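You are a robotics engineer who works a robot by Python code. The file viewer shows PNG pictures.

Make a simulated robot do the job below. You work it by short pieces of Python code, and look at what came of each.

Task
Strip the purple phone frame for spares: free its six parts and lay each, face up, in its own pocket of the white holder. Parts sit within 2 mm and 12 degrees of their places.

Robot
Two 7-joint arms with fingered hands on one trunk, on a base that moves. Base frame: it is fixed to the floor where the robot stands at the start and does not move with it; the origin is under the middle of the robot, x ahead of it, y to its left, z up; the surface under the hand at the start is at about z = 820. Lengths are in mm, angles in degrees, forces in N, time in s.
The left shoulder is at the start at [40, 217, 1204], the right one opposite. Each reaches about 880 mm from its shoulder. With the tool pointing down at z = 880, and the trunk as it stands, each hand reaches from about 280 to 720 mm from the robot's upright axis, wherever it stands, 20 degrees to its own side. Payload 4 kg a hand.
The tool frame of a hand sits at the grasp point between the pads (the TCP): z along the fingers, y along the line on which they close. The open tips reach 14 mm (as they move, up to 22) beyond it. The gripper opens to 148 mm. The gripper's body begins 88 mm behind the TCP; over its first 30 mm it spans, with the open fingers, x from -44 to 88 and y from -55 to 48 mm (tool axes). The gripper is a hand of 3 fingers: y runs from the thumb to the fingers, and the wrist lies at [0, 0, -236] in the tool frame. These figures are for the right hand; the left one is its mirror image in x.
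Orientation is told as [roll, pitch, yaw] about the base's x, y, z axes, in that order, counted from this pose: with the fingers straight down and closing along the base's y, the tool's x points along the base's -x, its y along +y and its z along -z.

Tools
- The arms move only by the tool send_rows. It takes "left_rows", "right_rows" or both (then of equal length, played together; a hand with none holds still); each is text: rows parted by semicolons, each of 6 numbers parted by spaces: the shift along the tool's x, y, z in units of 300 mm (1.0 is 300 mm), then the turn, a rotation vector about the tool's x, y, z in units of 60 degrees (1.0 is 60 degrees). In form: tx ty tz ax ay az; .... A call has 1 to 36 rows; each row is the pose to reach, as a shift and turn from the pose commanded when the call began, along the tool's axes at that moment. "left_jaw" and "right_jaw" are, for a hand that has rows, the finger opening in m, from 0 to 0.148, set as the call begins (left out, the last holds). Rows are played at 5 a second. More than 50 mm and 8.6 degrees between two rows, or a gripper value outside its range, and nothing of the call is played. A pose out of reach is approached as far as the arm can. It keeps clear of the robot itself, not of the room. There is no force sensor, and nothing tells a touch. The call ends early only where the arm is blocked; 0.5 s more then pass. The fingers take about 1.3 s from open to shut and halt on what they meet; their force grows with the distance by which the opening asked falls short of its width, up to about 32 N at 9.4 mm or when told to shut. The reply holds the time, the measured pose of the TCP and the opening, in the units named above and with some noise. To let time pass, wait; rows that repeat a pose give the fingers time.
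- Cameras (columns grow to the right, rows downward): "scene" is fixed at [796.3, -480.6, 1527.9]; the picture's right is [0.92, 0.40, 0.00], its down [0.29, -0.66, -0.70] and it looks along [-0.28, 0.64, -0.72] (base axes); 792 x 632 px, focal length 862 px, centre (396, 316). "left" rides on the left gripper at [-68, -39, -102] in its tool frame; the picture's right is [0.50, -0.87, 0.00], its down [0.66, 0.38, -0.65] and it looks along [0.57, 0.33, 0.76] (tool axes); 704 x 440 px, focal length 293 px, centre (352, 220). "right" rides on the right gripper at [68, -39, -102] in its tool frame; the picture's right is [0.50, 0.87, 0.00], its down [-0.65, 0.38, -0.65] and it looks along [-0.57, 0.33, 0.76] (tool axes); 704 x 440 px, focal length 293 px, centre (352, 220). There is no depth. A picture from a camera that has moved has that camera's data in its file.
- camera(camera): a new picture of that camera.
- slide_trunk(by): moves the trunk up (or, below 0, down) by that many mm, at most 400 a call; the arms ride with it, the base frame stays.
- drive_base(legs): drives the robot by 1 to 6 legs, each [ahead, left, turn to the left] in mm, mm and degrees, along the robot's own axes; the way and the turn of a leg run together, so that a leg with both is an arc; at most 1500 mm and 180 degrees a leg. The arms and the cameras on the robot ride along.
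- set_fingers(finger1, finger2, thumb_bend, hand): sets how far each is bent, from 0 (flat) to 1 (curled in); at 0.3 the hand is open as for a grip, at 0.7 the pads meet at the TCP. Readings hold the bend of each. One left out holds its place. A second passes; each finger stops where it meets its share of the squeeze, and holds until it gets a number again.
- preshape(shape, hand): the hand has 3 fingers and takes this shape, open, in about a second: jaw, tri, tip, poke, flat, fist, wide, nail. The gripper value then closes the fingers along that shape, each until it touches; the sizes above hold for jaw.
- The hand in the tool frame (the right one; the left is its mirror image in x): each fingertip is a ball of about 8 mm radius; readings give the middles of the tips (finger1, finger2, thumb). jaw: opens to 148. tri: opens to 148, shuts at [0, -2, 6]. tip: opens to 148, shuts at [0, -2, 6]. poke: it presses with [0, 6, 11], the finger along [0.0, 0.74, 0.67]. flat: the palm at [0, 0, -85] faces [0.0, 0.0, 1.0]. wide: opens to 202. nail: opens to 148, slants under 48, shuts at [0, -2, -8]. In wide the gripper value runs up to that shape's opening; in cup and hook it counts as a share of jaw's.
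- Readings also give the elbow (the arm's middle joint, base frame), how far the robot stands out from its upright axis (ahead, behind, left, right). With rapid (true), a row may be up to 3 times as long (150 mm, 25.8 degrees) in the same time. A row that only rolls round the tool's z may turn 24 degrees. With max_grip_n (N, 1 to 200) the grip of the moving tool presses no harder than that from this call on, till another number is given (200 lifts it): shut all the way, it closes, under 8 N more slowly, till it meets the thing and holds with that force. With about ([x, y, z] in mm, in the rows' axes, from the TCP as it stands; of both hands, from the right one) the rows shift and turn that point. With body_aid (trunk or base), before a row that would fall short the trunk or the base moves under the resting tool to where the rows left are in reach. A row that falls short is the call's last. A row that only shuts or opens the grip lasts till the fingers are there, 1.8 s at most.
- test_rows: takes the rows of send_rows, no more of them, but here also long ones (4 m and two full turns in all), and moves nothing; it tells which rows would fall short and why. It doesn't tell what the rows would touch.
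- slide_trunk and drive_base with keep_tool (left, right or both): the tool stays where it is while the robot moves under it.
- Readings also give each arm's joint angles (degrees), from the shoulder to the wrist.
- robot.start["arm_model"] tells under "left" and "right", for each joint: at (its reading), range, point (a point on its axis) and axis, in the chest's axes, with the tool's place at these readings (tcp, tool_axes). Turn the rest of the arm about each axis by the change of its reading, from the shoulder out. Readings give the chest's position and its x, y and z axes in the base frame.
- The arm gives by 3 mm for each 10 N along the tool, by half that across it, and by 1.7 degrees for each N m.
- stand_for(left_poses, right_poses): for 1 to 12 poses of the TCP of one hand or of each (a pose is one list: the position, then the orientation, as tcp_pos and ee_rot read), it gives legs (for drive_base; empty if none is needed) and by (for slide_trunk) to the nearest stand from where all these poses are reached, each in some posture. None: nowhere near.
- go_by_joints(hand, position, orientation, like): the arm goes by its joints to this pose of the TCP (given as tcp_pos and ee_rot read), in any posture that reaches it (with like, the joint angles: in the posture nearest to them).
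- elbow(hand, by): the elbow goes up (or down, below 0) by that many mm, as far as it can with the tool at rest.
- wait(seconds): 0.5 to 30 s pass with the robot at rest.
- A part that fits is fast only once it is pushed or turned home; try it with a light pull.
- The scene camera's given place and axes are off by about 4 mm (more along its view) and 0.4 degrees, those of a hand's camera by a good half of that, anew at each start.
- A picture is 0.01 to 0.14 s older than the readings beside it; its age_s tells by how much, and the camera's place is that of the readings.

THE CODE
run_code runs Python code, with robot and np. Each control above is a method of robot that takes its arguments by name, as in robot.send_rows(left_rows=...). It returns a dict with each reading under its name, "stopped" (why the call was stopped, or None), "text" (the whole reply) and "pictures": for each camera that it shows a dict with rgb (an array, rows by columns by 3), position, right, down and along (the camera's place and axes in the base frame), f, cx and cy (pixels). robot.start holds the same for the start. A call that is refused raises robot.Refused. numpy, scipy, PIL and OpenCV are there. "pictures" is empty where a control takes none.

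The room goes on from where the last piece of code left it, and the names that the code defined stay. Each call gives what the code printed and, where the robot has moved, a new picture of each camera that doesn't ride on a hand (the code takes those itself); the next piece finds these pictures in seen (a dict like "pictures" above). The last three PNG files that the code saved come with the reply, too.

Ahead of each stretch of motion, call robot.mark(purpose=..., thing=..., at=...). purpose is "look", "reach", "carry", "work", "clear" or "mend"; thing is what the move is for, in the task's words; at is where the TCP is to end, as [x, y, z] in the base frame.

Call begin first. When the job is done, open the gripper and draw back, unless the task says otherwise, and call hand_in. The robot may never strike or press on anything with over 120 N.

Request:
begin()

```text
The code runs in /workdir/runs/start0.
time_s: 0.0
left_tcp_pos: [525.7, 199.3, 1104.9]
left_ee_rot: [0.0, 0.1, 0.0]
left_opening: 147.9
left_shape: jaw
left_bend: [0.3, 0.3, 0.3]
left_fingertips: [[-70.5, 40.8, 6.0], [70.9, 41.4, 6.1], [0.0, -82.0, 6.3]]
left_joint angles: [107.7, 36.0, -92.5, 90.1, -117.1, 120.8, -76.6]
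left_elbow: [339.8, 406.4, 1297.7]
right_tcp_pos: [426.5, -147.4, 1068.7]
right_ee_rot: [0.1, 0.0, 0.0]
right_opening: 147.9
right_shape: jaw
right_bend: [0.3, 0.3, 0.3]
right_fingertips: [[71.1, 41.3, 7.1], [-71.6, 40.8, 6.2], [-0.1, -81.6, 6.0]]
right_joint angles: [95.4, 36.5, -76.8, 115.5, -125.3, 129.0, 124.4]
right_elbow: [346.7, -411.9, 1238.7]
trunk travel left (down, up): [-375.0, 131.0]
robot x, y, heading: [-1.4, 0.1, 0.0]
stands out: [621.0, 276.0, 476.0, 479.0]
chest position: [6.1, 0.1, 1203.7]
chest axes: [[1.0, 0.0, -0.0048], [0.0, 1.0, -0.0001], [0.0048, 0.0001, 1.0]]
at 0 s; pictures: scene
```

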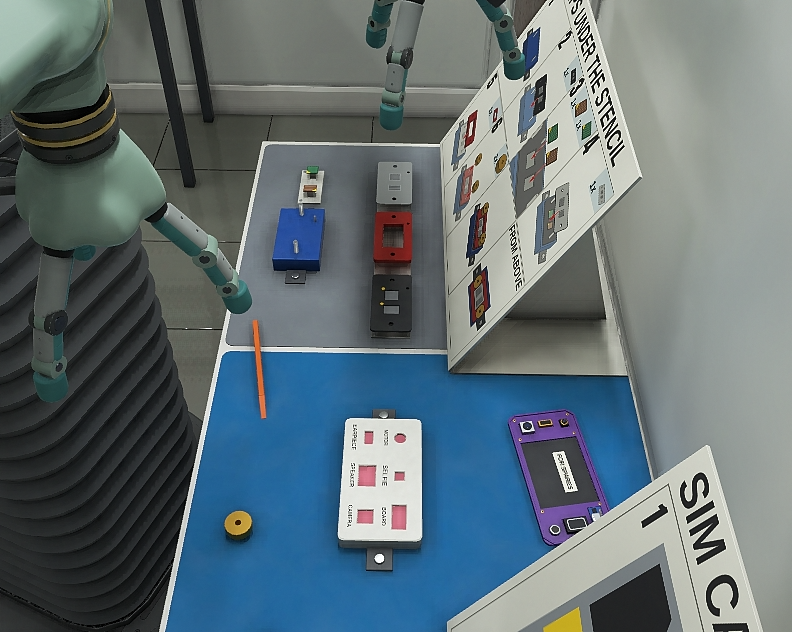

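```python
from PIL import Image
import json
print({k:(v if k!='pictures' else list(v)) for k,v in robot.start.items() if k!='text'})
def save(p,name,crop=None,s=1):
    im=Image.fromarray(p['rgb'])
    if crop: im=im.crop(crop)
    if s!=1: im=im.resize((int(im.width*s),int(im.height*s)),Image.LANCZOS)
    im.save(name)
P={}
for c in ['scene','left','right']:
    r=robot.camera(camera=c); P[c]=r['pictures'][c]
    print(c,{k:v for k,v in P[c].items() if k!='rgb'})
save(P['left'],'l.png',s=2);save(P['right'],'r.png',s=2);save(P['scene'],'s.png',(320,380,660,600),4)
```

```text
{'stopped': None, 'time_s': 0.0, 'left_tcp_pos': [525.7, 199.3, 1104.9], 'left_ee_rot': [0.0, 0.1, 0.0], 'left_opening': 147.9, 'left_shape': 'jaw', 'left_bend': [0.3, 0.3, 0.3], 'left_fingertips': [[-70.5, 40.8, 6.0], [70.9, 41.4, 6.1], [0.0, -82.0, 6.3]], 'left_joint angles': [107.7, 36.0, -92.5, 90.1, -117.1, 120.8, -76.6], 'left_elbow': [339.8, 406.4, 1297.7], 'right_tcp_pos': [426.5, -147.4, 1068.7], 'right_ee_rot': [0.1, 0.0, 0.0], 'right_opening': 147.9, 'right_shape': 'jaw', 'right_bend': [0.3, 0.3, 0.3], 'right_fingertips': [[71.1, 41.3, 7.1], [-71.6, 40.8, 6.2], [-0.1, -81.6, 6.0]], 'right_joint angles': [95.4, 36.5, -76.8, 115.5, -125.3, 129.0, 124.4], 'right_elbow': [346.7, -411.9, 1238.7], 'trunk travel left (down, up)': [-375.0, 131.0], 'robot x, y, heading': [-1.4, 0.1, 0.0], 'stands out': [621.0, 276.0, 476.0, 479.0], 'chest position': [6.1, 0.1, 1203.7], 'chest axes': [[1.0, 0.0, -0.0048], [0.0, 1.0, -0.0001], [0.0048, 0.0001, 1.0]], 'pictures': ['scene', 'right', 'left'], 'arm_model': {'left': {'at': [107.73, 35.99, -92.54, 90.09, -117.13, 120.8, -76.58], 'range': [[-66.0, 170.0], [-23.0, 147.0], [-147.0, 147.0], [2.0, 144.0], [-164.0, 164.0], [-164.0, 164.0], [-172.0, 172.0]], 'point':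 [[34.2, 146.3, 1.0], [34.2, 216.5, 1.0], [118.6, 280.8, 28.4], [332.5, 406.8, 96.5], [406.4, 352.5, 116.4], [514.2, 199.6, 142.6], [514.7, 199.6, 87.6]], 'axis': [[0.0, -1.0, -0.0001], [-0.309, -0.0001, 0.9511], [-0.7695, -0.5876, -0.2501], [0.2839, 0.036, -0.9582], [-0.5708, 0.8092, -0.1388], [0.1961, 0.8425, 0.5018], [-0.0086, 0.0001, 1.0]], 'slides': [False, False, False, False, False, False, False], 'tcp': [516.3, 199.6, -93.1], 'tool_axes': [[-1.0, -0.0007, -0.0086], [-0.0007, 1.0, -0.0001], [0.0086, -0.0001, -1.0]]}, 'right': {'at': [95.4, 36.51, -76.76, 115.54, -125.3, 128.97, 124.41], 'range': [[-66.0, 170.0], [-23.0, 147.0], [-147.0, 147.0], [2.0, 144.0], [-164.0, 164.0], [-164.0, 164.0], [-172.0, 172.0]], 'point': [[34.2, -146.5, 1.0], [34.2, -216.7, 1.0], [121.9, -281.8, 9.7], [343.0, -410.4, 38.5], [385.6, -330.9, 64.2], [414.8, -149.1, 106.3], [415.3, -149.1, 51.4]], 'axis': [[0.0, -1.0, -0.0001], [0.0988, 0.0001, -0.9951], [0.7998, -0.595, 0.0793], [-0.2318, -0.1842, 0.9552], [0.1547, 0.9624, 0.2231], [-0.4854, 0.7145, -0.5039], [0.0083, 0.0004, -1.0]], 'slides': [False, False, False, False, False, False, False], 'tcp': [416.8, -149.0, -129.3], 'tool_axes': [[-1.0, -0.0002, -0.0083], [-0.0002, 1.0, 0.0004], [0.0083, 0.0004, -1.0]]}}}
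scene {'position': array([ 796.3, -480.6, 1527.9]), 'right': array([0.9154, 0.4024, 0.    ]), 'down': array([ 0.2881, -0.6553, -0.6982]), 'along': array([-0.281 ,  0.6392, -0.7159]), 'f': 862.0, 'cx': 396.0, 'cy': 316.0, 'age_s': 0.084}
left {'position': array([ 595.9,  160.9, 1205.1]), 'right': array([-4.984e-01, -8.670e-01, -1.000e-04]), 'down': array([-0.6558,  0.3769,  0.654 ]), 'along': array([-0.567 ,  0.3261, -0.7565]), 'f': 292.8, 'cx': 352.0, 'cy': 220.0, 'age_s': 0.043}
right {'position': array([ 359.5, -187.4, 1171.4]), 'right': array([-0.5006,  0.8657,  0.0011]), 'down': array([0.6555, 0.3781, 0.6537]), 'along': array([ 0.5654,  0.328 , -0.7568]), 'f': 292.8, 'cx': 352.0, 'cy': 220.0, 'age_s': 0.023}
at 0 s; pictures: l.png, r.png, s.png
```

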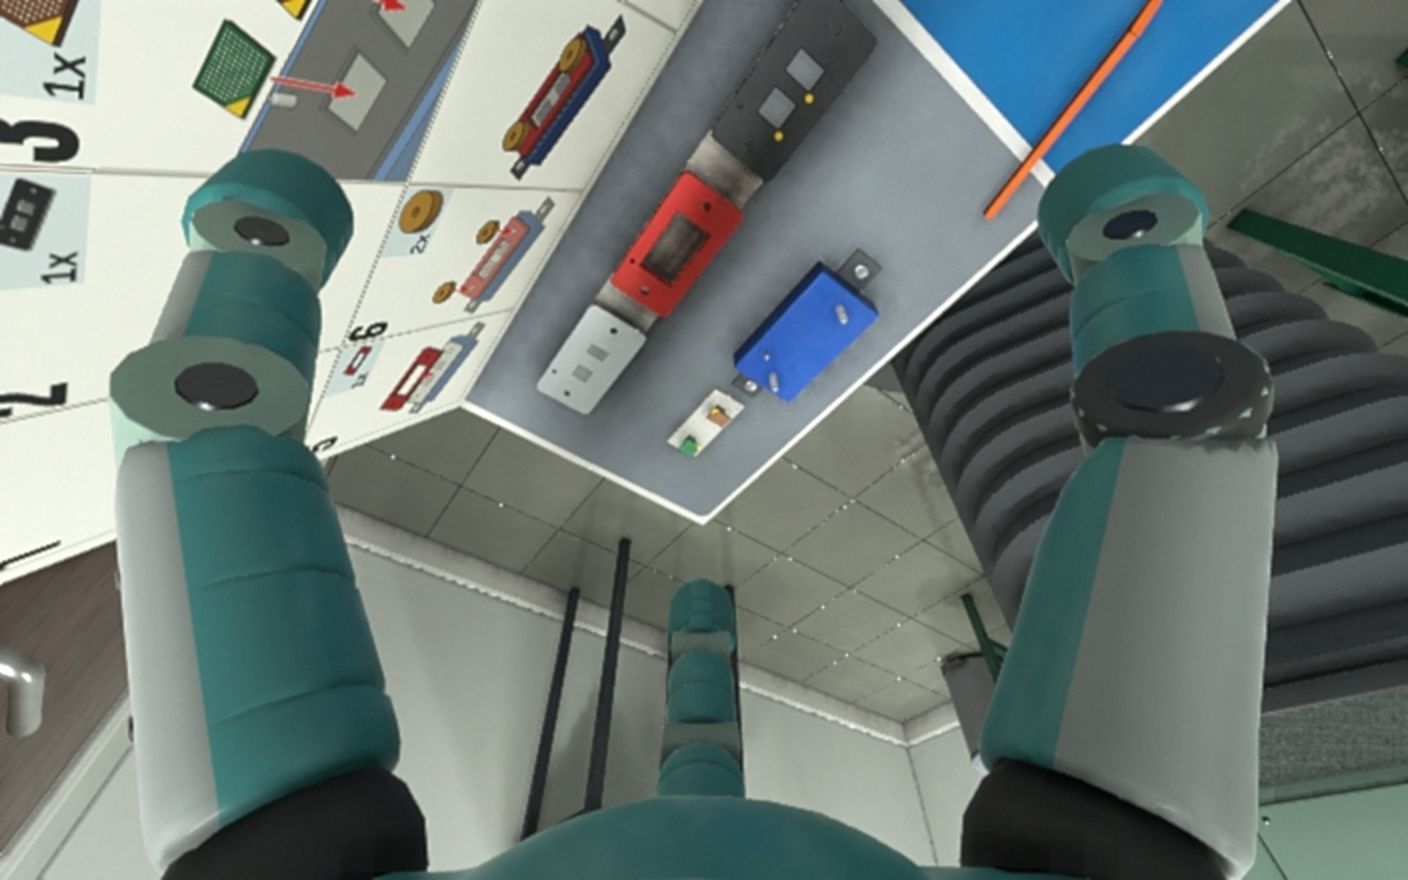

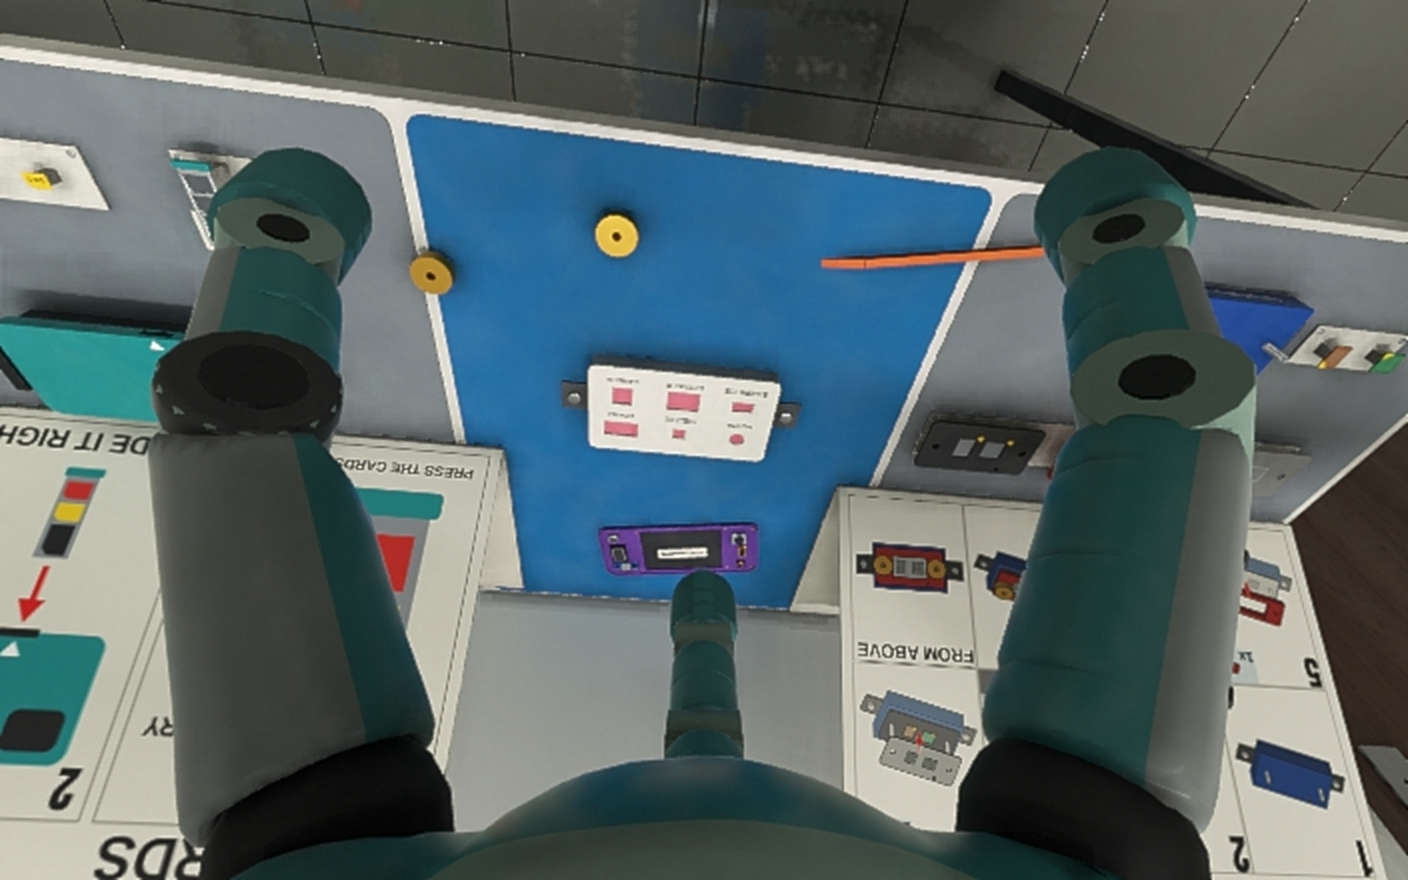

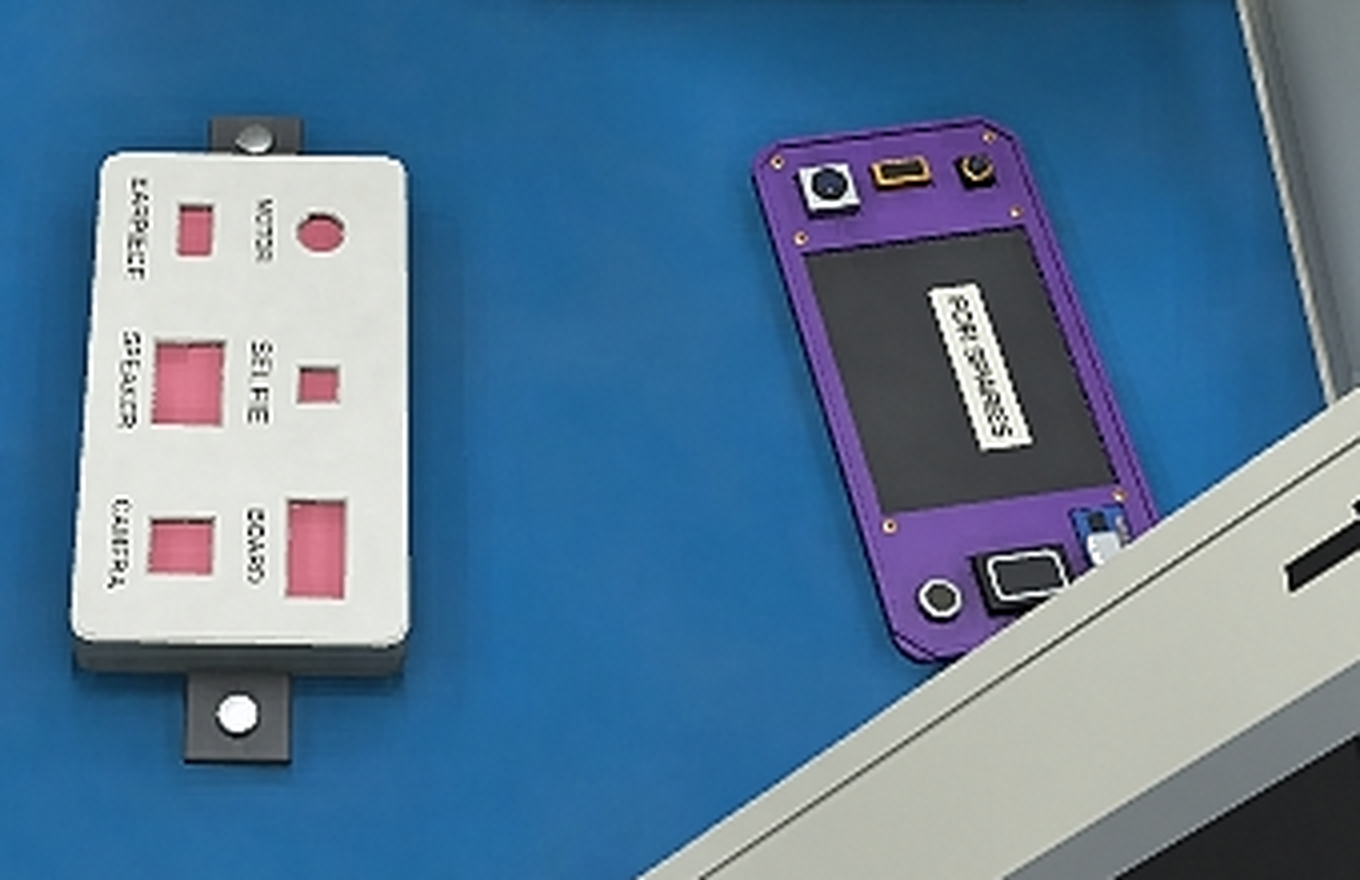

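```python
import cv2
def shot(c,n=4):
    ps=[robot.camera(camera=c)['pictures'][c] for i in range(n)]
    p=dict(ps[-1]); p['rgb']=np.mean([q['rgb'].astype(float) for q in ps],0).round().astype(np.uint8)
    for k in ['position','right','down','along']:
        p[k]=np.mean([q[k] for q in ps],0)
    return p
def ray(p,u,v):
    d=p['along']+p['right']*(u-p['cx'])/p['f']+p['down']*(v-p['cy'])/p['f']
    return d/np.linalg.norm(d)
def onz(p,u,v,z):
    d=ray(p,u,v); return p['position']+d*(z-p['position'][2])/d[2]
def proj(p,X):
    d=np.asarray(X,float)-p['position']; w=d@p['along']
    return np.stack([p['cx']+p['f']*(d@p['right'])/w,p['cy']+p['f']*(d@p['down'])/w],-1)
def tri(obs):
    A=np.zeros((3,3));b=np.zeros(3)
    for p,u,v in obs:
        d=ray(p,u,v);M=np.eye(3)-np.outer(d,d);A+=M;b+=M@p['position']
    X=np.linalg.solve(A,b)
    return X,[np.round(proj(p,X)-[u,v],1).tolist() for p,u,v in obs]
S0=shot('scene',8);R0=shot('right',8);L0=shot('left',8)
save(S0,'s.png',(490,390,630,560),7)
save(R0,'r.png',(270,165,410,300),8)
save(S0,'s2.png',s=2)
```

```text
at 0 s; pictures: s.png, r.png, s2.png
```

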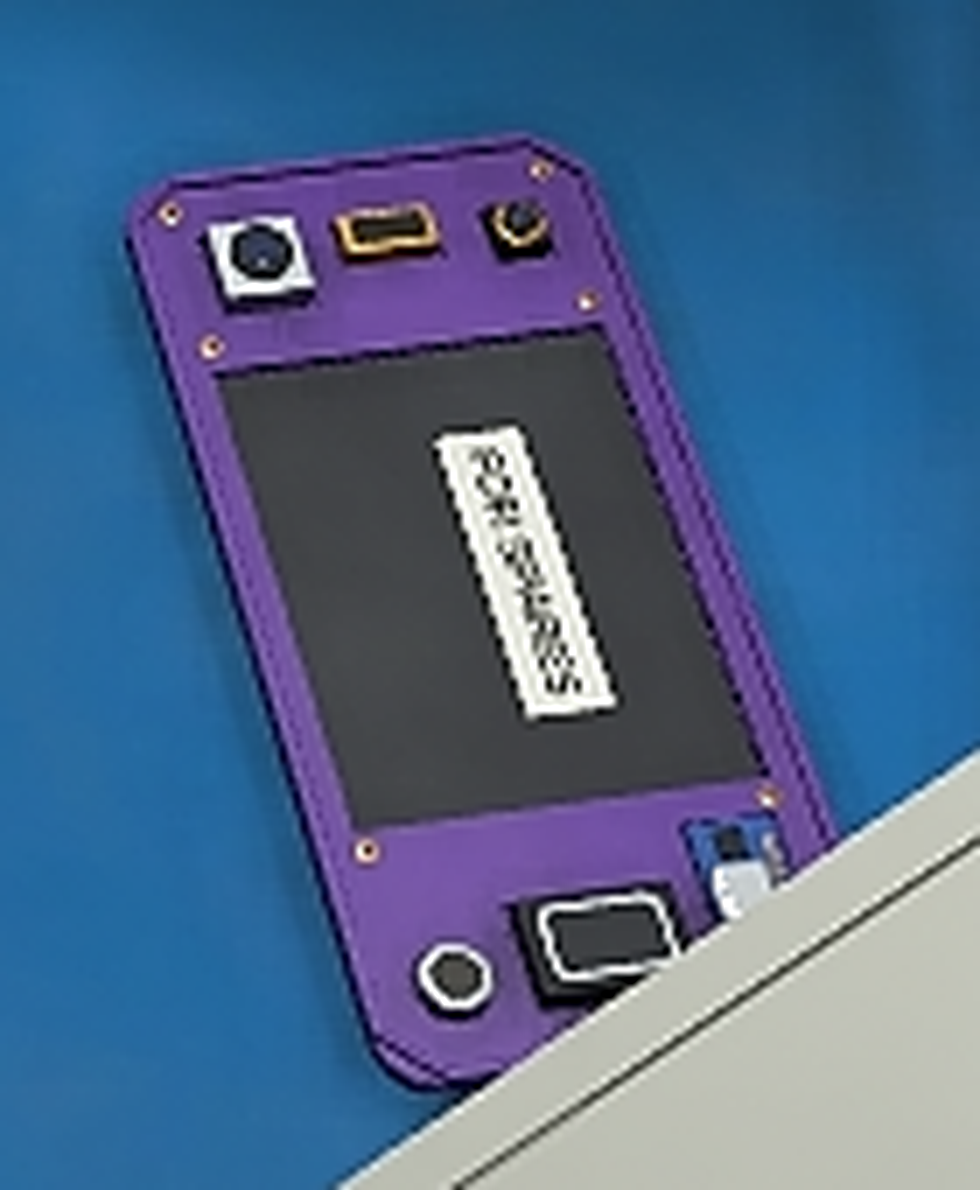

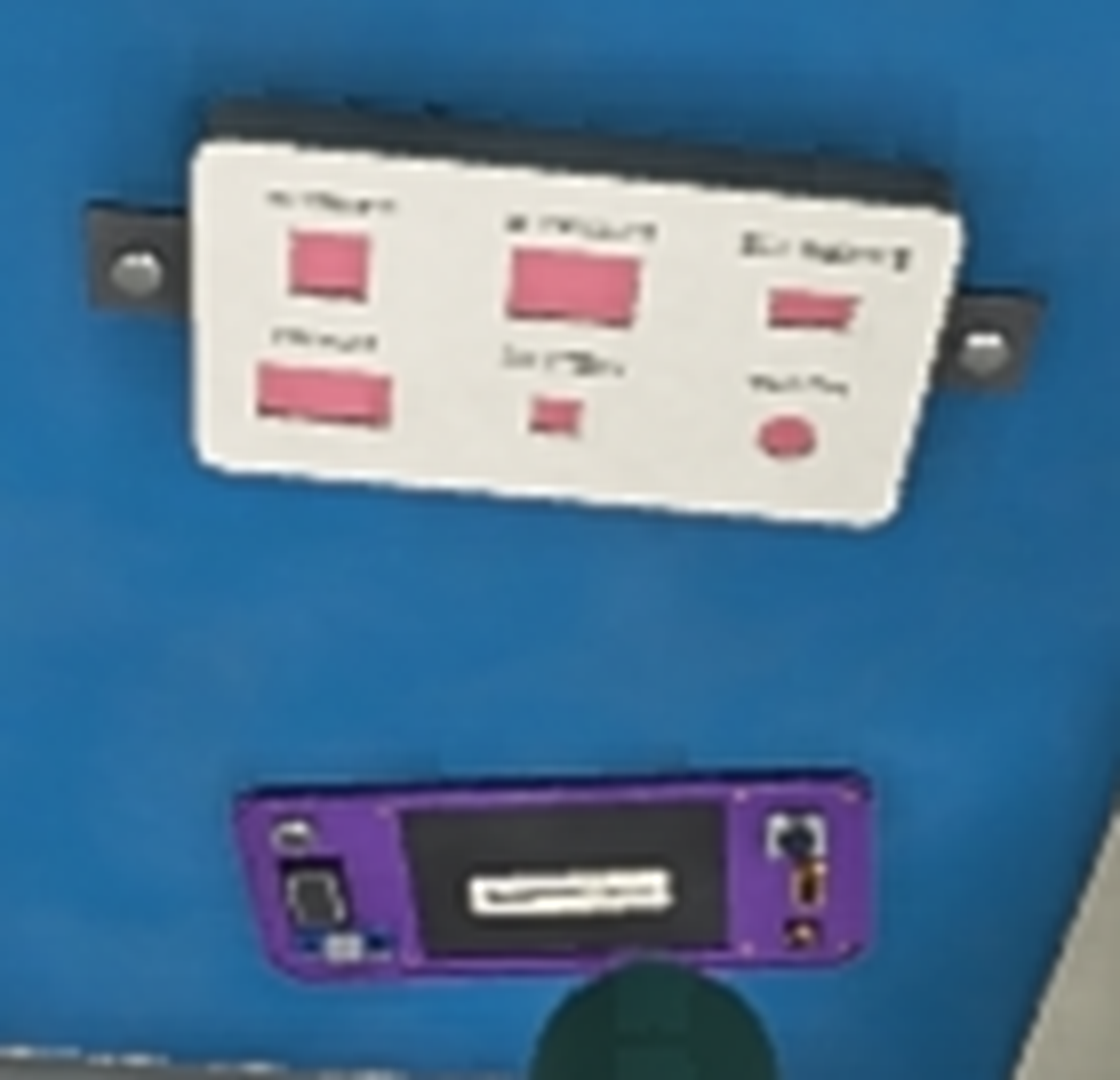

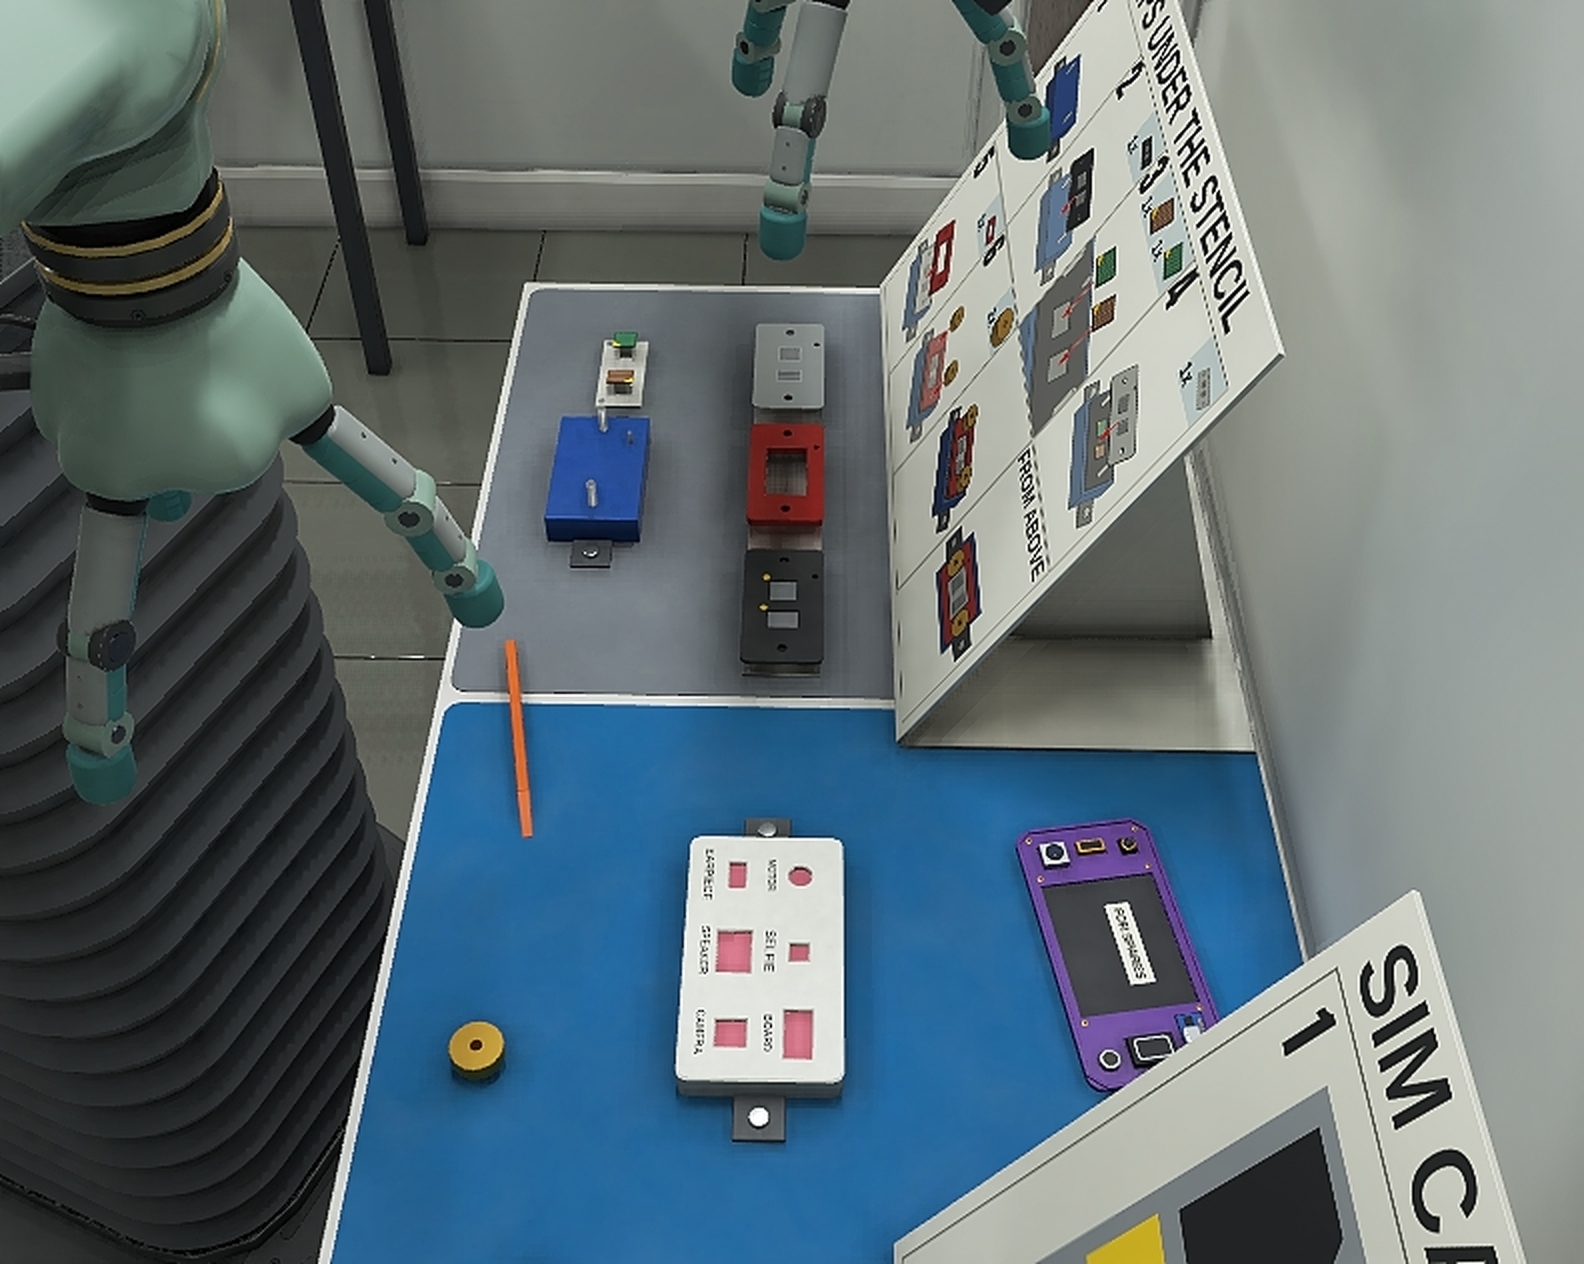

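```python
np.set_printoptions(precision=1,suppress=True,linewidth=150)
sA=lambda x,y:(S0,490+x/7,390+y/7)
sB=lambda x,y:(S0,320+x/4,380+y/4)
sC=lambda x,y:(S0,x/2,y/2)
rA=lambda x,y:(R0,270+x/8,165+y/8)
rC=lambda x,y:(R0,x/2,y/2)
lC=lambda x,y:(L0,x/2,y/2)
pts={
'p_motor':[sB(322,232),rA(786,437)],'p_selfie':[sB(319,384),rA(556,416)],'p_board':[sB(316,549),rA(324,397)],
'p_ear':[sB(196,229),rA(812,310)],'p_spk':[sB(188,383),rA(573,288)],'p_cam':[sB(182,546),rA(329,266)],
'cam':[sA(260,252),rA(796,837)],'ear':[sA(387,227),rA(809,882)],'selfie':[sA(520,220),rA(802,933)],
'motor':[sA(455,976),rA(293,833)],'spk':[sA(608,937),rA(315,898)],'board':[sA(745,885),rA(343,947)],
'sc1':[sA(170,212),rA(850,795)],'sc2':[sA(541,169),rA(843,947)],'sc3':[sA(210,346),rA(741,795)],'sc4':[sA(587,300),rA(748,948)],'sc5':[sA(366,850),rA(384,811)],'sc6':[sA(767,797),rA(411,960)],
'stick_end':[sC(527,835),rC(822,264)],'stick_end2':[sC(510,641),lC(988,216)],
'nut':[sC(476,1045),rC(616,237)],
'signL_near':[sC(897,742),rC(838,488)],'signL_back':[sC(1255,751),rC(791,610)],
'signR_near':[sC(895,1243),rC(503,450)],
}
T={}
for k,o in pts.items():
    T[k],e=tri(o);print(k,T[k],e)
print('wall',[onz(*sC(*q),820) for q in [(1255,751),(1305,950)]], [onz(*rC(*q),820) for q in [(525,590),(790,610),(482,590)]])
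print('front',[onz(*sC(*q),820) for q in [(526,284),(320,1260)]])
for z in [950,1000,1050,1100]:
    print(z,onz(*sC(1283,355),z),onz(*sC(1416,891),z))
```

```text
p_motor [597.  -19.3 838.2] [[-1.3, 2.4], [1.2, 1.3]]
p_selfie [613.8 -59.7 838.3] [[-1.3, 2.1], [1.0, 1.2]]
p_board [630.9 -99.9 838.4] [[-1.0, 1.5], [0.7, 0.8]]
p_ear [568.5 -31.6 839.1] [[-1.4, 2.4], [1.3, 1.4]]
p_spk [585.5 -71.9 838.9] [[-1.2, 1.8], [0.9, 1.1]]
p_cam [ 602.7 -111.8  838.8] [[-1.2, 1.6], [0.8, 1.0]]
cam [705.1  52.  828. ] [[-1.1, 2.7], [1.1, 1.2]]
ear [720.3  65.5 825.3] [[-1.1, 2.9], [1.1, 1.2]]
selfie [737.6  74.6 825.2] [[-1.1, 2.9], [1.1, 1.2]]
motor [763.7 -47.5 825.3] [[-1.2, 2.2], [0.8, 0.9]]
spk [780.6 -34.4 826.9] [[-0.9, 1.8], [0.6, 0.7]]
board [795.1 -20.  826.7] [[-1.1, 2.4], [0.8, 0.9]]
sc1 [690.4  57.2 824. ] [[-0.9, 2.4], [1.0, 1.0]]
sc2 [737.7  86.1 824.4] [[-0.9, 2.5], [0.9, 1.0]]
sc3 [703.1  36.3 823.9] [[-1.2, 2.7], [1.1, 1.2]]
sc4 [750.2  66.6 823.7] [[-0.9, 2.3], [0.9, 0.9]]
sc5 [747.5 -32.7 824. ] [[-0.9, 1.7], [0.7, 0.7]]
sc6 [794.5  -2.9 823.8] [[-0.8, 1.6], [0.6, 0.6]]
stick_end [456.5 -45.2 828.8] [[-1.4, 1.9], [1.2, 1.5]]
stick_end2 [383.8  71.4 829.5] [[2.6, 1.8], [1.1, 2.5]]
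nut [ 499.8 -163.6  839.4] [[-1.2, 1.1], [0.8, 1.1]]
signL_near [606.6  87.5 829. ] [[-0.9, 2.4], [1.2, 1.2]]
signL_back [782.3 165.8 821. ] [[-0.6, 2.0], [0.8, 0.8]]
signR_near [ 705.6 -168.8  827.4] [[-1.1, 1.5], [0.7, 0.7]]
wall [array([782.2, 169.8, 820. ]), array([833.6,  54.1, 820. ])] [array([887.7, -91.9, 820. ]), array([782.4, 162.8, 820. ]), array([ 909.5, -129.8,  820. ])]
front [array([204.8, 392.8, 820. ]), array([ 485. , -268.8,  820. ])]
950 [732.6 341.8 950. ] [862.2   2.7 950. ]
1000 [ 738.1  270.6 1000. ] [ 856.5  -39.1 1000. ]
1050 [ 743.6  199.5 1050. ] [ 850.8  -80.9 1050. ]
1100 [ 749.1  128.3 1100. ] [ 845.1 -122.8 1100. ]
at 0 s; pictures: none, as the robot has not moved
```

```python
from scipy.spatial.transform import Rotation as Rot
TH=np.radians(22.9);U=np.array([np.cos(TH),np.sin(TH),0]);V=np.array([-np.sin(TH),np.cos(TH),0])
uv=lambda X:np.array([X@U,X@V,X[2]])
xy=lambda u,v,z:U*u+V*v+np.array([0,0,z])
for k in T: print(k,uv(T[k]))
for q in [(280,460),(300,600),(345,720),(390,860)]:
    d=ray(*sC(*q));o=S0['position'];t=-(o[:2]@d[:2])/(d[:2]@d[:2]);X=o+t*d;print('col',X,np.hypot(*X[:2]))
for q in [(340,1130),(280,1220),(200,1255),(100,1230),(0,1170)]:
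    print('base',[onz(*sC(*q),z) for z in (150,250,350)])
print('leg',uv(onz(*rC(1000,78),0)))
poses=[[705,52,830,0,0,32.6],[795,-20,830,0,0,32.6],[737,75,830,0,0,32.6],[568,-31,845,0,0,112.8],[585,-72,845,0,0,112.8],[602,-112,845,0,0,22.8]]
print(robot.stand_for(right_poses=poses)['text'])
poses=[[705,52,830,0,0,32.6],[795,-20,830,0,0,32.6],[737,75,830,0,0,32.6],[568,-31,845,0,0,-67.2],[585,-72,845,0,0,-67.2],[602,-112,845,0,0,22.8]]
print(robot.stand_for(right_poses=poses)['text'])
```

```text
p_motor [ 542.4 -250.1  838.2]
p_selfie [ 542.2 -293.9  838.3]
p_board [ 542.3 -337.5  838.4]
p_ear [ 511.4 -250.4  839.1]
p_spk [ 511.4 -294.   838.9]
p_cam [ 511.7 -337.5  838.8]
cam [ 669.8 -226.5  828. ]
ear [ 689.  -219.9  825.3]
selfie [ 708.4 -218.3  825.2]
motor [ 685.1 -341.   825.3]
spk [ 705.7 -335.4  826.9]
board [ 724.6 -327.8  826.7]
sc1 [ 658.2 -216.   824. ]
sc2 [ 713.1 -207.8  824.4]
sc3 [ 661.8 -240.2  823.9]
sc4 [ 717.  -230.5  823.7]
sc5 [ 675.9 -321.   824. ]
sc6 [ 730.7 -311.9  823.8]
stick_end [ 403.  -219.3  828.8]
stick_end2 [381.3 -83.6 829.5]
nut [ 396.7 -345.1  839.4]
signL_near [ 592.8 -155.5  829. ]
signL_back [ 785.2 -151.7  821. ]
signR_near [ 584.3 -430.1  827.4]
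col [160.2 159.3 821.1] 225.91778654987863
col [149.8 152.9 698. ] 214.00970220518576
col [156.1 156.8 572.6] 221.23551556630798
col [159.9 159.1 400.8] 225.55635212210026
base [array([138.9,  36.6, 150. ]), array([186.6,  -1. , 250. ]), array([234.3, -38.5, 350. ])]
base [array([139.7, -52.8, 150. ]), array([187.4, -83.9, 250. ]), array([ 235. , -114.9,  350. ])]
base [array([  97.2, -104.6,  150. ]), array([ 147.9, -131.9,  250. ]), array([ 198.7, -159.2,  350. ])]
base [array([   7.5, -120.5,  150. ]), array([  64.7, -146.6,  250. ]), array([ 122. , -172.8,  350. ])]
base [array([-106.2, -111.9,  150. ]), array([ -40.7, -138.7,  250. ]), array([  24.8, -165.4,  350. ])]
leg [380.8 218.6   0. ]
legs: [[150.0, 0.0, 0.0], [0.0, 0.0, 30.0]]
by: -200.0
legs: [[150.0, 0.0, 0.0], [0.0, 0.0, 30.0]]
by: -200.0
at 0 s; pictures: scene
```

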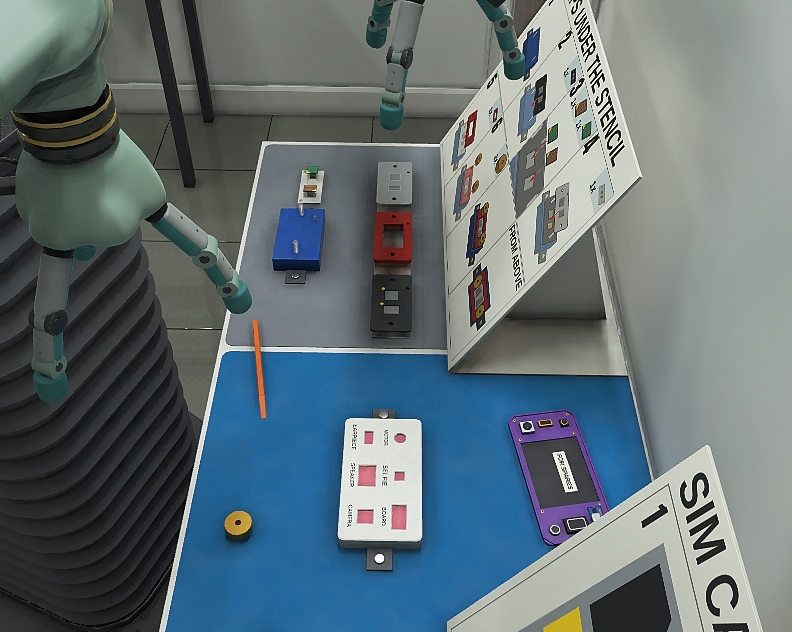

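```python
from scipy.optimize import least_squares
AM=robot.start['arm_model']
def fk(hand,q):
    m=AM[hand];R=np.eye(3);t=np.zeros(3);P=[]
    for i in range(7):
        a=np.array(m['axis'][i]);a=a/np.linalg.norm(a);p=np.array(m['point'][i])
        P.append(R@p+t)
        Ri=Rot.from_rotvec(a*np.radians(q[i]-m['at'][i])).as_matrix()
        t=t+R@(p-Ri@p);R=R@Ri
    return R@np.array(m['tcp'])+t,R@np.array(m['tool_axes']).T,np.array(P)
RD=np.diag([-1.,1,-1])
def Rof(rpy): return Rot.from_euler('xyz',rpy,degrees=True).as_matrix()@RD
def ik(hand,pos,R,q0,stand):
    u0,v0,hd,zc=stand;Rb=Rot.from_euler('z',hd,degrees=True).as_matrix();o=xy(u0,v0,zc)+Rb@[6,0,0]
    pl=Rb.T@(pos-o);Rl=Rb.T@R;rg=np.array(AM[hand]['range'])
    def f(q):
        p,Rr,_=fk(hand,q)
        return np.r_[p-pl,300*Rot.from_matrix(Rr@Rl.T).as_rotvec(),0.02*(q-q0)]
    s=least_squares(f,q0,bounds=(rg[:,0],rg[:,1]));p,Rr,P=fk(hand,s.x)
    return s.x,np.linalg.norm(s.fun[:6]),[uv(Rb@x+o) for x in P]
for stand in [(110,-80,22.9,1204),(120,-140,22.9,1204),(120,-140,22.9,1104)]:
    print(stand);q=np.array(AM['right']['at'])
    for n,ps in [('cam',[705,52,830,32.6]),('selfie',[737,75,830,32.6]),('board',[795,-20,830,32.6]),('board-90',[795,-20,830,-57.4]),('pcam',[602,-112,845,22.8]),('pear+',[568,-31,845,112.8]),('pear-',[568,-31,845,-67.2])]:
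        qq,e,Pj=ik('right',np.array(ps[:3]),Rof([0,0,ps[3]]),q,stand);print(n,qq,round(e,1),Pj[3],Pj[5])
```

```text
(110, -80, 22.9, 1204)
cam [  72.8   25.4  -86.5   77.3 -134.8   99.8  101.9] 0.0 [ 478.7 -426.1 1107. ] [ 669.6 -226.4 1065.6]
selfie [  74.    19.3  -86.2   63.4 -132.9   98.6   94.6] 0.0 [ 492.  -389.  1110.5] [ 708.  -217.7 1065.6]
board [  74.1   28.1  -85.3   58.5 -129.7   96.6   81.8] 0.0 [ 474.8 -442.  1116.6] [ 724.5 -327.8 1065.6]
board-90 [  68.6   27.1  -72.1   58.5 -143.1  105.   166.3] 0.0 [ 469.  -437.5 1091.6] [ 724.5 -327.7 1065.6]
pcam [  67.3   54.4  -85.4  119.4 -139.8  101.9  123.8] 0.0 [ 370.2 -576.1 1116.5] [ 510.9 -337.4 1080.6]
pear+ [  79.8   40.5 -102.1  119.2 -133.7   92.9   53.6] 0.0 [ 441.4 -511.6 1147.6] [ 511.1 -249.6 1080.6]
pear- [  44.9   37.3  -46.5  107.1 -164.   140.2  172. ] 81.8 [ 380.1 -500.4 1005.2] [ 569.  -310.2 1083.7]
(120, -140, 22.9, 1204)
cam [  72.8   18.8  -87.    76.8 -136.4  101.1  107.4] 0.0 [ 500.6 -445.7 1102.7] [ 669.6 -226.4 1065.6]
selfie [  73.9   13.   -86.7   62.7 -134.2   99.5   99.8] 0.0 [ 509.5 -409.6 1107.8] [ 708.  -217.7 1065.6]
board [  74.    24.   -85.9   62.8 -131.6   97.7   89.6] 0.0 [ 493.7 -477.7 1113.2] [ 724.5 -327.8 1065.6]
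board-90 [  67.1   22.6  -70.2   62.8 -148.2  108.7  172. ] 0.0 [ 485.2 -471.1 1080.2] [ 724.5 -327.7 1065.6]
pcam [  66.8   46.1  -85.5  121.9 -143.8  106.8  131.7] 0.0 [ 414.4 -598.8 1099.9] [ 510.9 -337.4 1080.6]
pear+ [  79.5   31.2 -102.   118.6 -134.8   94.9   61.4] 0.0 [ 481.5 -520.8 1140.7] [ 511.1 -249.6 1080.6]
pear- [  48.5   30.   -50.7  102.3 -164.   142.1  172. ] 108.1 [ 419.2 -519.1 1003. ] [ 596.8 -318.2 1081.4]
(120, -140, 22.9, 1104)
cam [  82.9   20.4  -85.8   82.2 -132.5  110.7  105.8] 0.0 [ 510.6 -456.1 1064.9] [ 669.6 -226.4 1065.6]
selfie [  83.8   15.2  -86.3   68.8 -131.3  109.3   98.6] 0.0 [ 518.8 -423.1 1069.4] [ 708.  -217.7 1065.6]
board [  84.1   26.5  -86.6   68.9 -129.6  108.1   88. ] 0.0 [ 499.1 -492.5 1073.2] [ 724.5 -327.8 1065.6]
board-90 [  77.5   25.4  -73.    68.9 -145.1  119.2  170.8] 0.0 [ 496.5 -487.3 1040.9] [ 724.5 -327.7 1065.6]
pcam [  78.7   46.9  -80.8  126.4 -134.8  117.2  129.4] 0.0 [ 427.4 -603.  1057.6] [ 510.9 -337.4 1080.6]
pear+ [  88.9   32.4  -93.9  123.  -126.   104.9   57.8] 0.0 [ 484.6 -527.1 1098.1] [ 511.1 -249.6 1080.6]
pear- [  63.6   30.5  -53.9  108.3 -164.   159.3  172. ] 95.2 [ 461.8 -520.9  977. ] [ 587.6 -301.  1094.7]
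at 0 s; pictures: none, as the robot has not moved
```

```python
def rect(p,c,ang,z,w,h,s):
    # top view: picture right = axis at ang (deg), picture up = ang+90
    a=np.radians(ang);ex=np.array([np.cos(a),np.sin(a),0]);ey=np.array([-np.sin(a),np.cos(a),0])
    X,Y=np.meshgrid((np.arange(int(w*s))+.5)/s-w/2,h/2-(np.arange(int(h*s))+.5)/s)
    W=np.array([c[0],c[1],z])+X[...,None]*ex+Y[...,None]*ey
    q=(proj(p,W)-.5).astype(np.float32)
    return cv2.remap(p['rgb'],q[...,0],q[...,1],cv2.INTER_CUBIC)
ims=[]
for p in (S0,L0):
    im=rect(p,(100,0),0,700,500,600,1.5).astype(float);im=np.clip(im*2.2,0,255).astype(np.uint8)
    for x in (0,100,200): cv2.line(im,(int((x+150)*1.5),0),(int((x+150)*1.5),900),(255,0,0),1)
    for y in (-200,-100,0,100,200): cv2.line(im,(0,int((300-y)*1.5)),(750,int((300-y)*1.5)),(255,0,0),1)
    ims.append(im)
Image.fromarray(np.hstack(ims)).save('a.png')
print(uv(onz(*rC(700,128),820)),uv(onz(*rC(100,42),820)))
```

```text
[ 337.5 -304.4  820. ] [ 336.1 -606.2  820. ]
at 0 s; pictures: a.png
```

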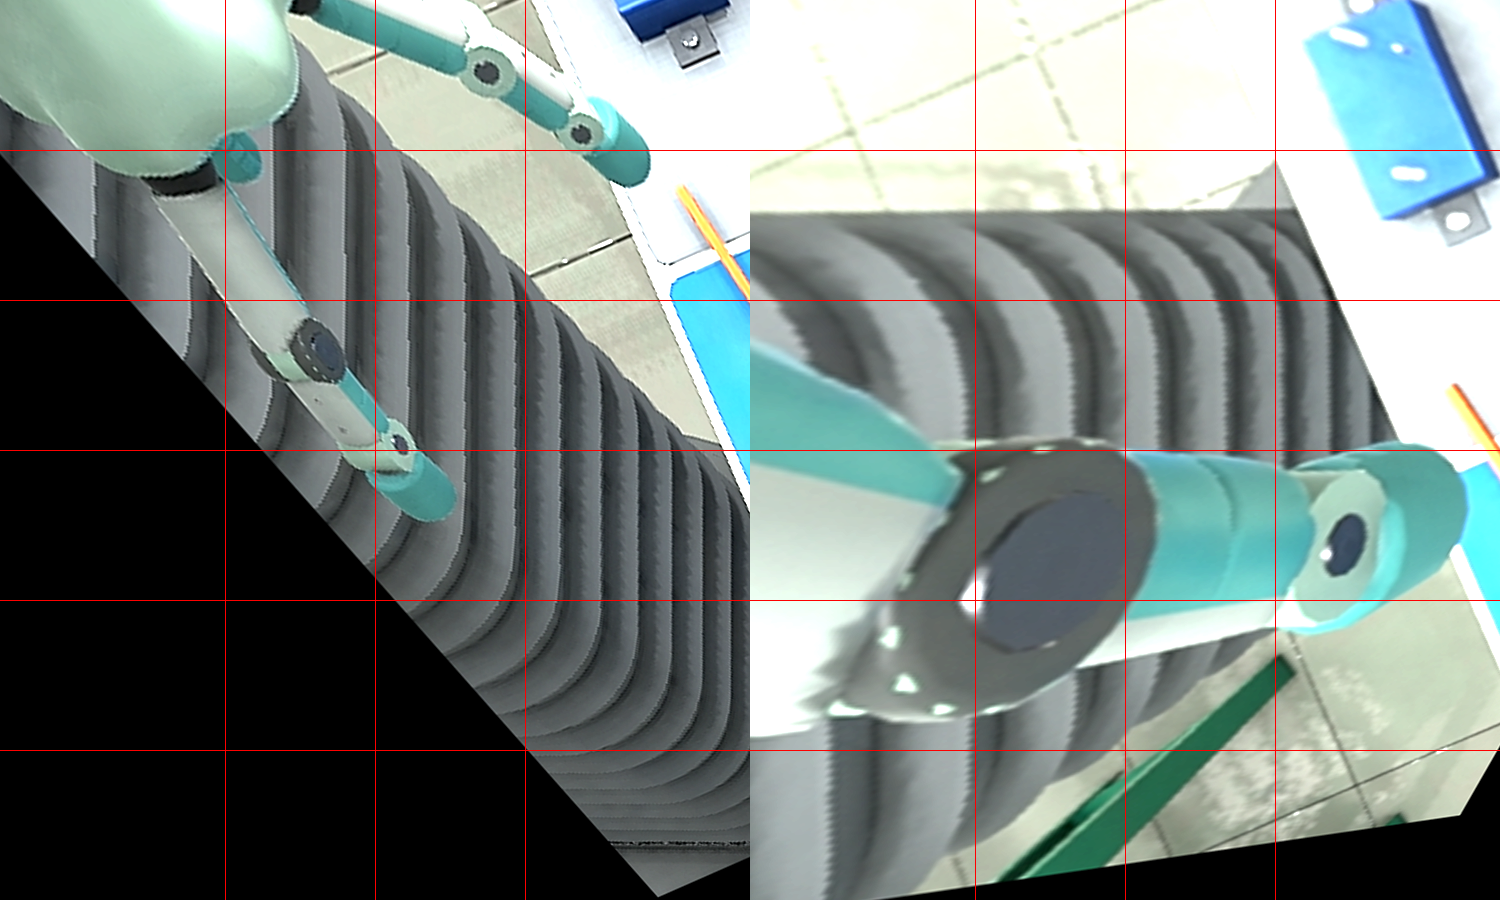

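```python
def show(r,keys=('stopped','time_s','right_tcp_pos','right_ee_rot','right_opening','right_fingertips','right_joint angles','right_elbow','left_tcp_pos','robot x, y, heading','chest position')):
    for k in keys: print(k,r.get(k))
tgt=xy(100,-115,0)[:2]-[-1.4,0.1];hd=26.
h=np.radians(hd/2);leg=np.array([[np.cos(h),np.sin(h)],[-np.sin(h),np.cos(h)]])@tgt/(np.sin(h)/h)
print(leg)
end=xy(100,-115,0)+Rot.from_euler('z',hd,degrees=True).apply([428,-147.5,1068.7])
robot.mark(purpose='reach',thing='purple phone frame',at=end.round(1).tolist())
r=robot.drive_base(legs=[[float(leg[0]),float(leg[1]),hd]],keep_tool='left');print(r['text'])
R1=shot('right',6);save(R1,'r.png',s=2)
```

```text
[120.7 -97.3]
time_s: 4.2
left_tcp_pos: [531.2, 193.2, 1104.4]
left_ee_rot: [0.1, 0.0, -0.9]
left_opening: 147.9
left_shape: jaw
left_bend: [0.3, 0.3, 0.3]
left_fingertips: [[-70.5, 40.8, 6.0], [70.9, 41.4, 6.1], [0.0, -82.0, 6.3]]
left_joint angles: [107.3, 23.2, -88.4, 99.6, -112.7, 117.5, -78.1]
left_elbow: [334.9, 389.1, 1303.8]
right_tcp_pos: [588.4, -21.3, 1069.7]
right_ee_rot: [0.0, 0.0, 25.3]
right_opening: 147.9
right_shape: jaw
right_bend: [0.3, 0.3, 0.3]
right_fingertips: [[71.1, 41.3, 7.1], [-71.6, 40.8, 6.2], [-0.1, -81.6, 6.0]]
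right_joint angles: [95.4, 36.5, -76.8, 115.5, -125.3, 129.0, 124.4]
right_elbow: [629.5, -289.0, 1240.4]
trunk travel left (down, up): [-375.0, 131.0]
robot x, y, heading: [141.9, -64.7, 25.2]
stands out: [558.0, 276.0, 391.0, 480.0]
chest position: [143.8, -65.5, 1204.1]
chest axes: [[0.9047, 0.426, -0.0045], [-0.426, 0.9047, 0.0005], [0.0043, 0.0015, 1.0]]
at 4 s; pictures: scene, r.png
```

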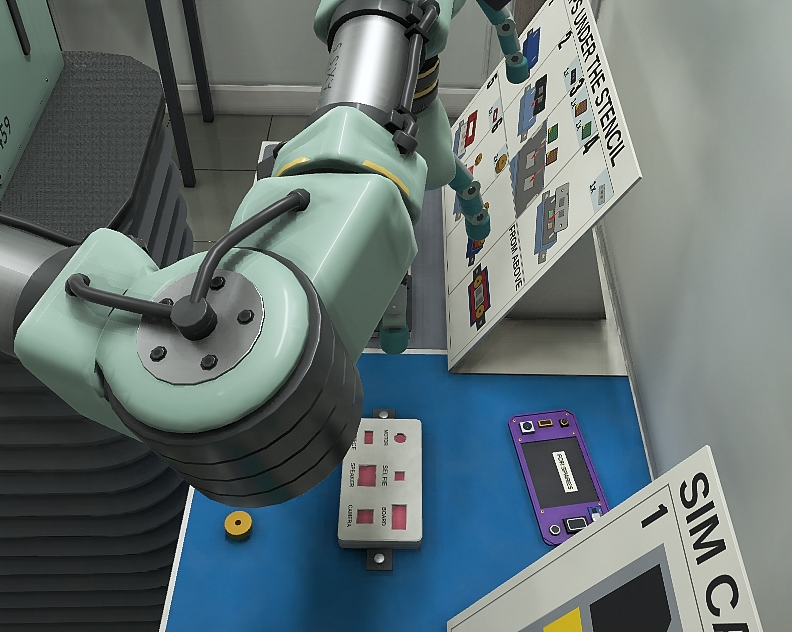

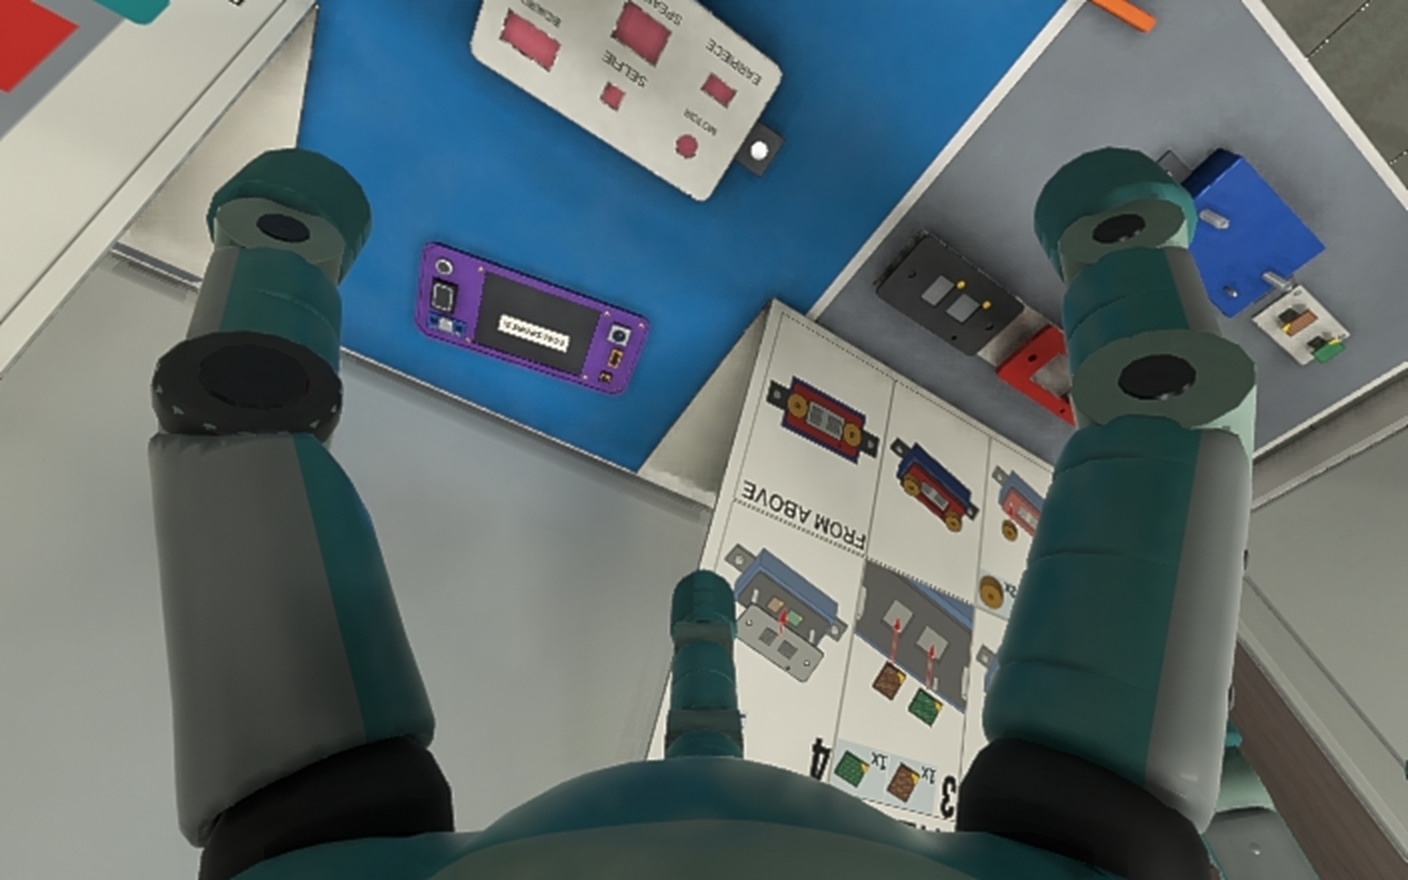

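```python
robot.mark(purpose='reach',thing='camera part in the purple phone frame',at=[705,52,850])
r=robot.preshape(shape='nail',hand='right');show(r);print(r['right_bend'])
R1b=shot('right',2);save(R1b,'r.png',s=2)
```

```text
stopped None
time_s 5.0
right_tcp_pos [588.8, -21.0, 1069.4]
right_ee_rot [0.0, 0.0, 25.3]
right_opening 147.9
right_fingertips [[71.1, 41.3, 7.1], [-71.6, 40.8, 6.2], [-0.1, -81.6, 6.0]]
right_joint angles [95.4, 36.5, -76.8, 115.5, -125.3, 129.0, 124.3]
right_elbow [629.5, -289.0, 1240.4]
left_tcp_pos [531.6, 193.5, 1104.1]
robot x, y, heading [141.8, -64.7, 25.2]
chest position [143.9, -65.3, 1204.1]
[0.3, 0.3, 0.3]
at 5 s; pictures: scene, r.png
```

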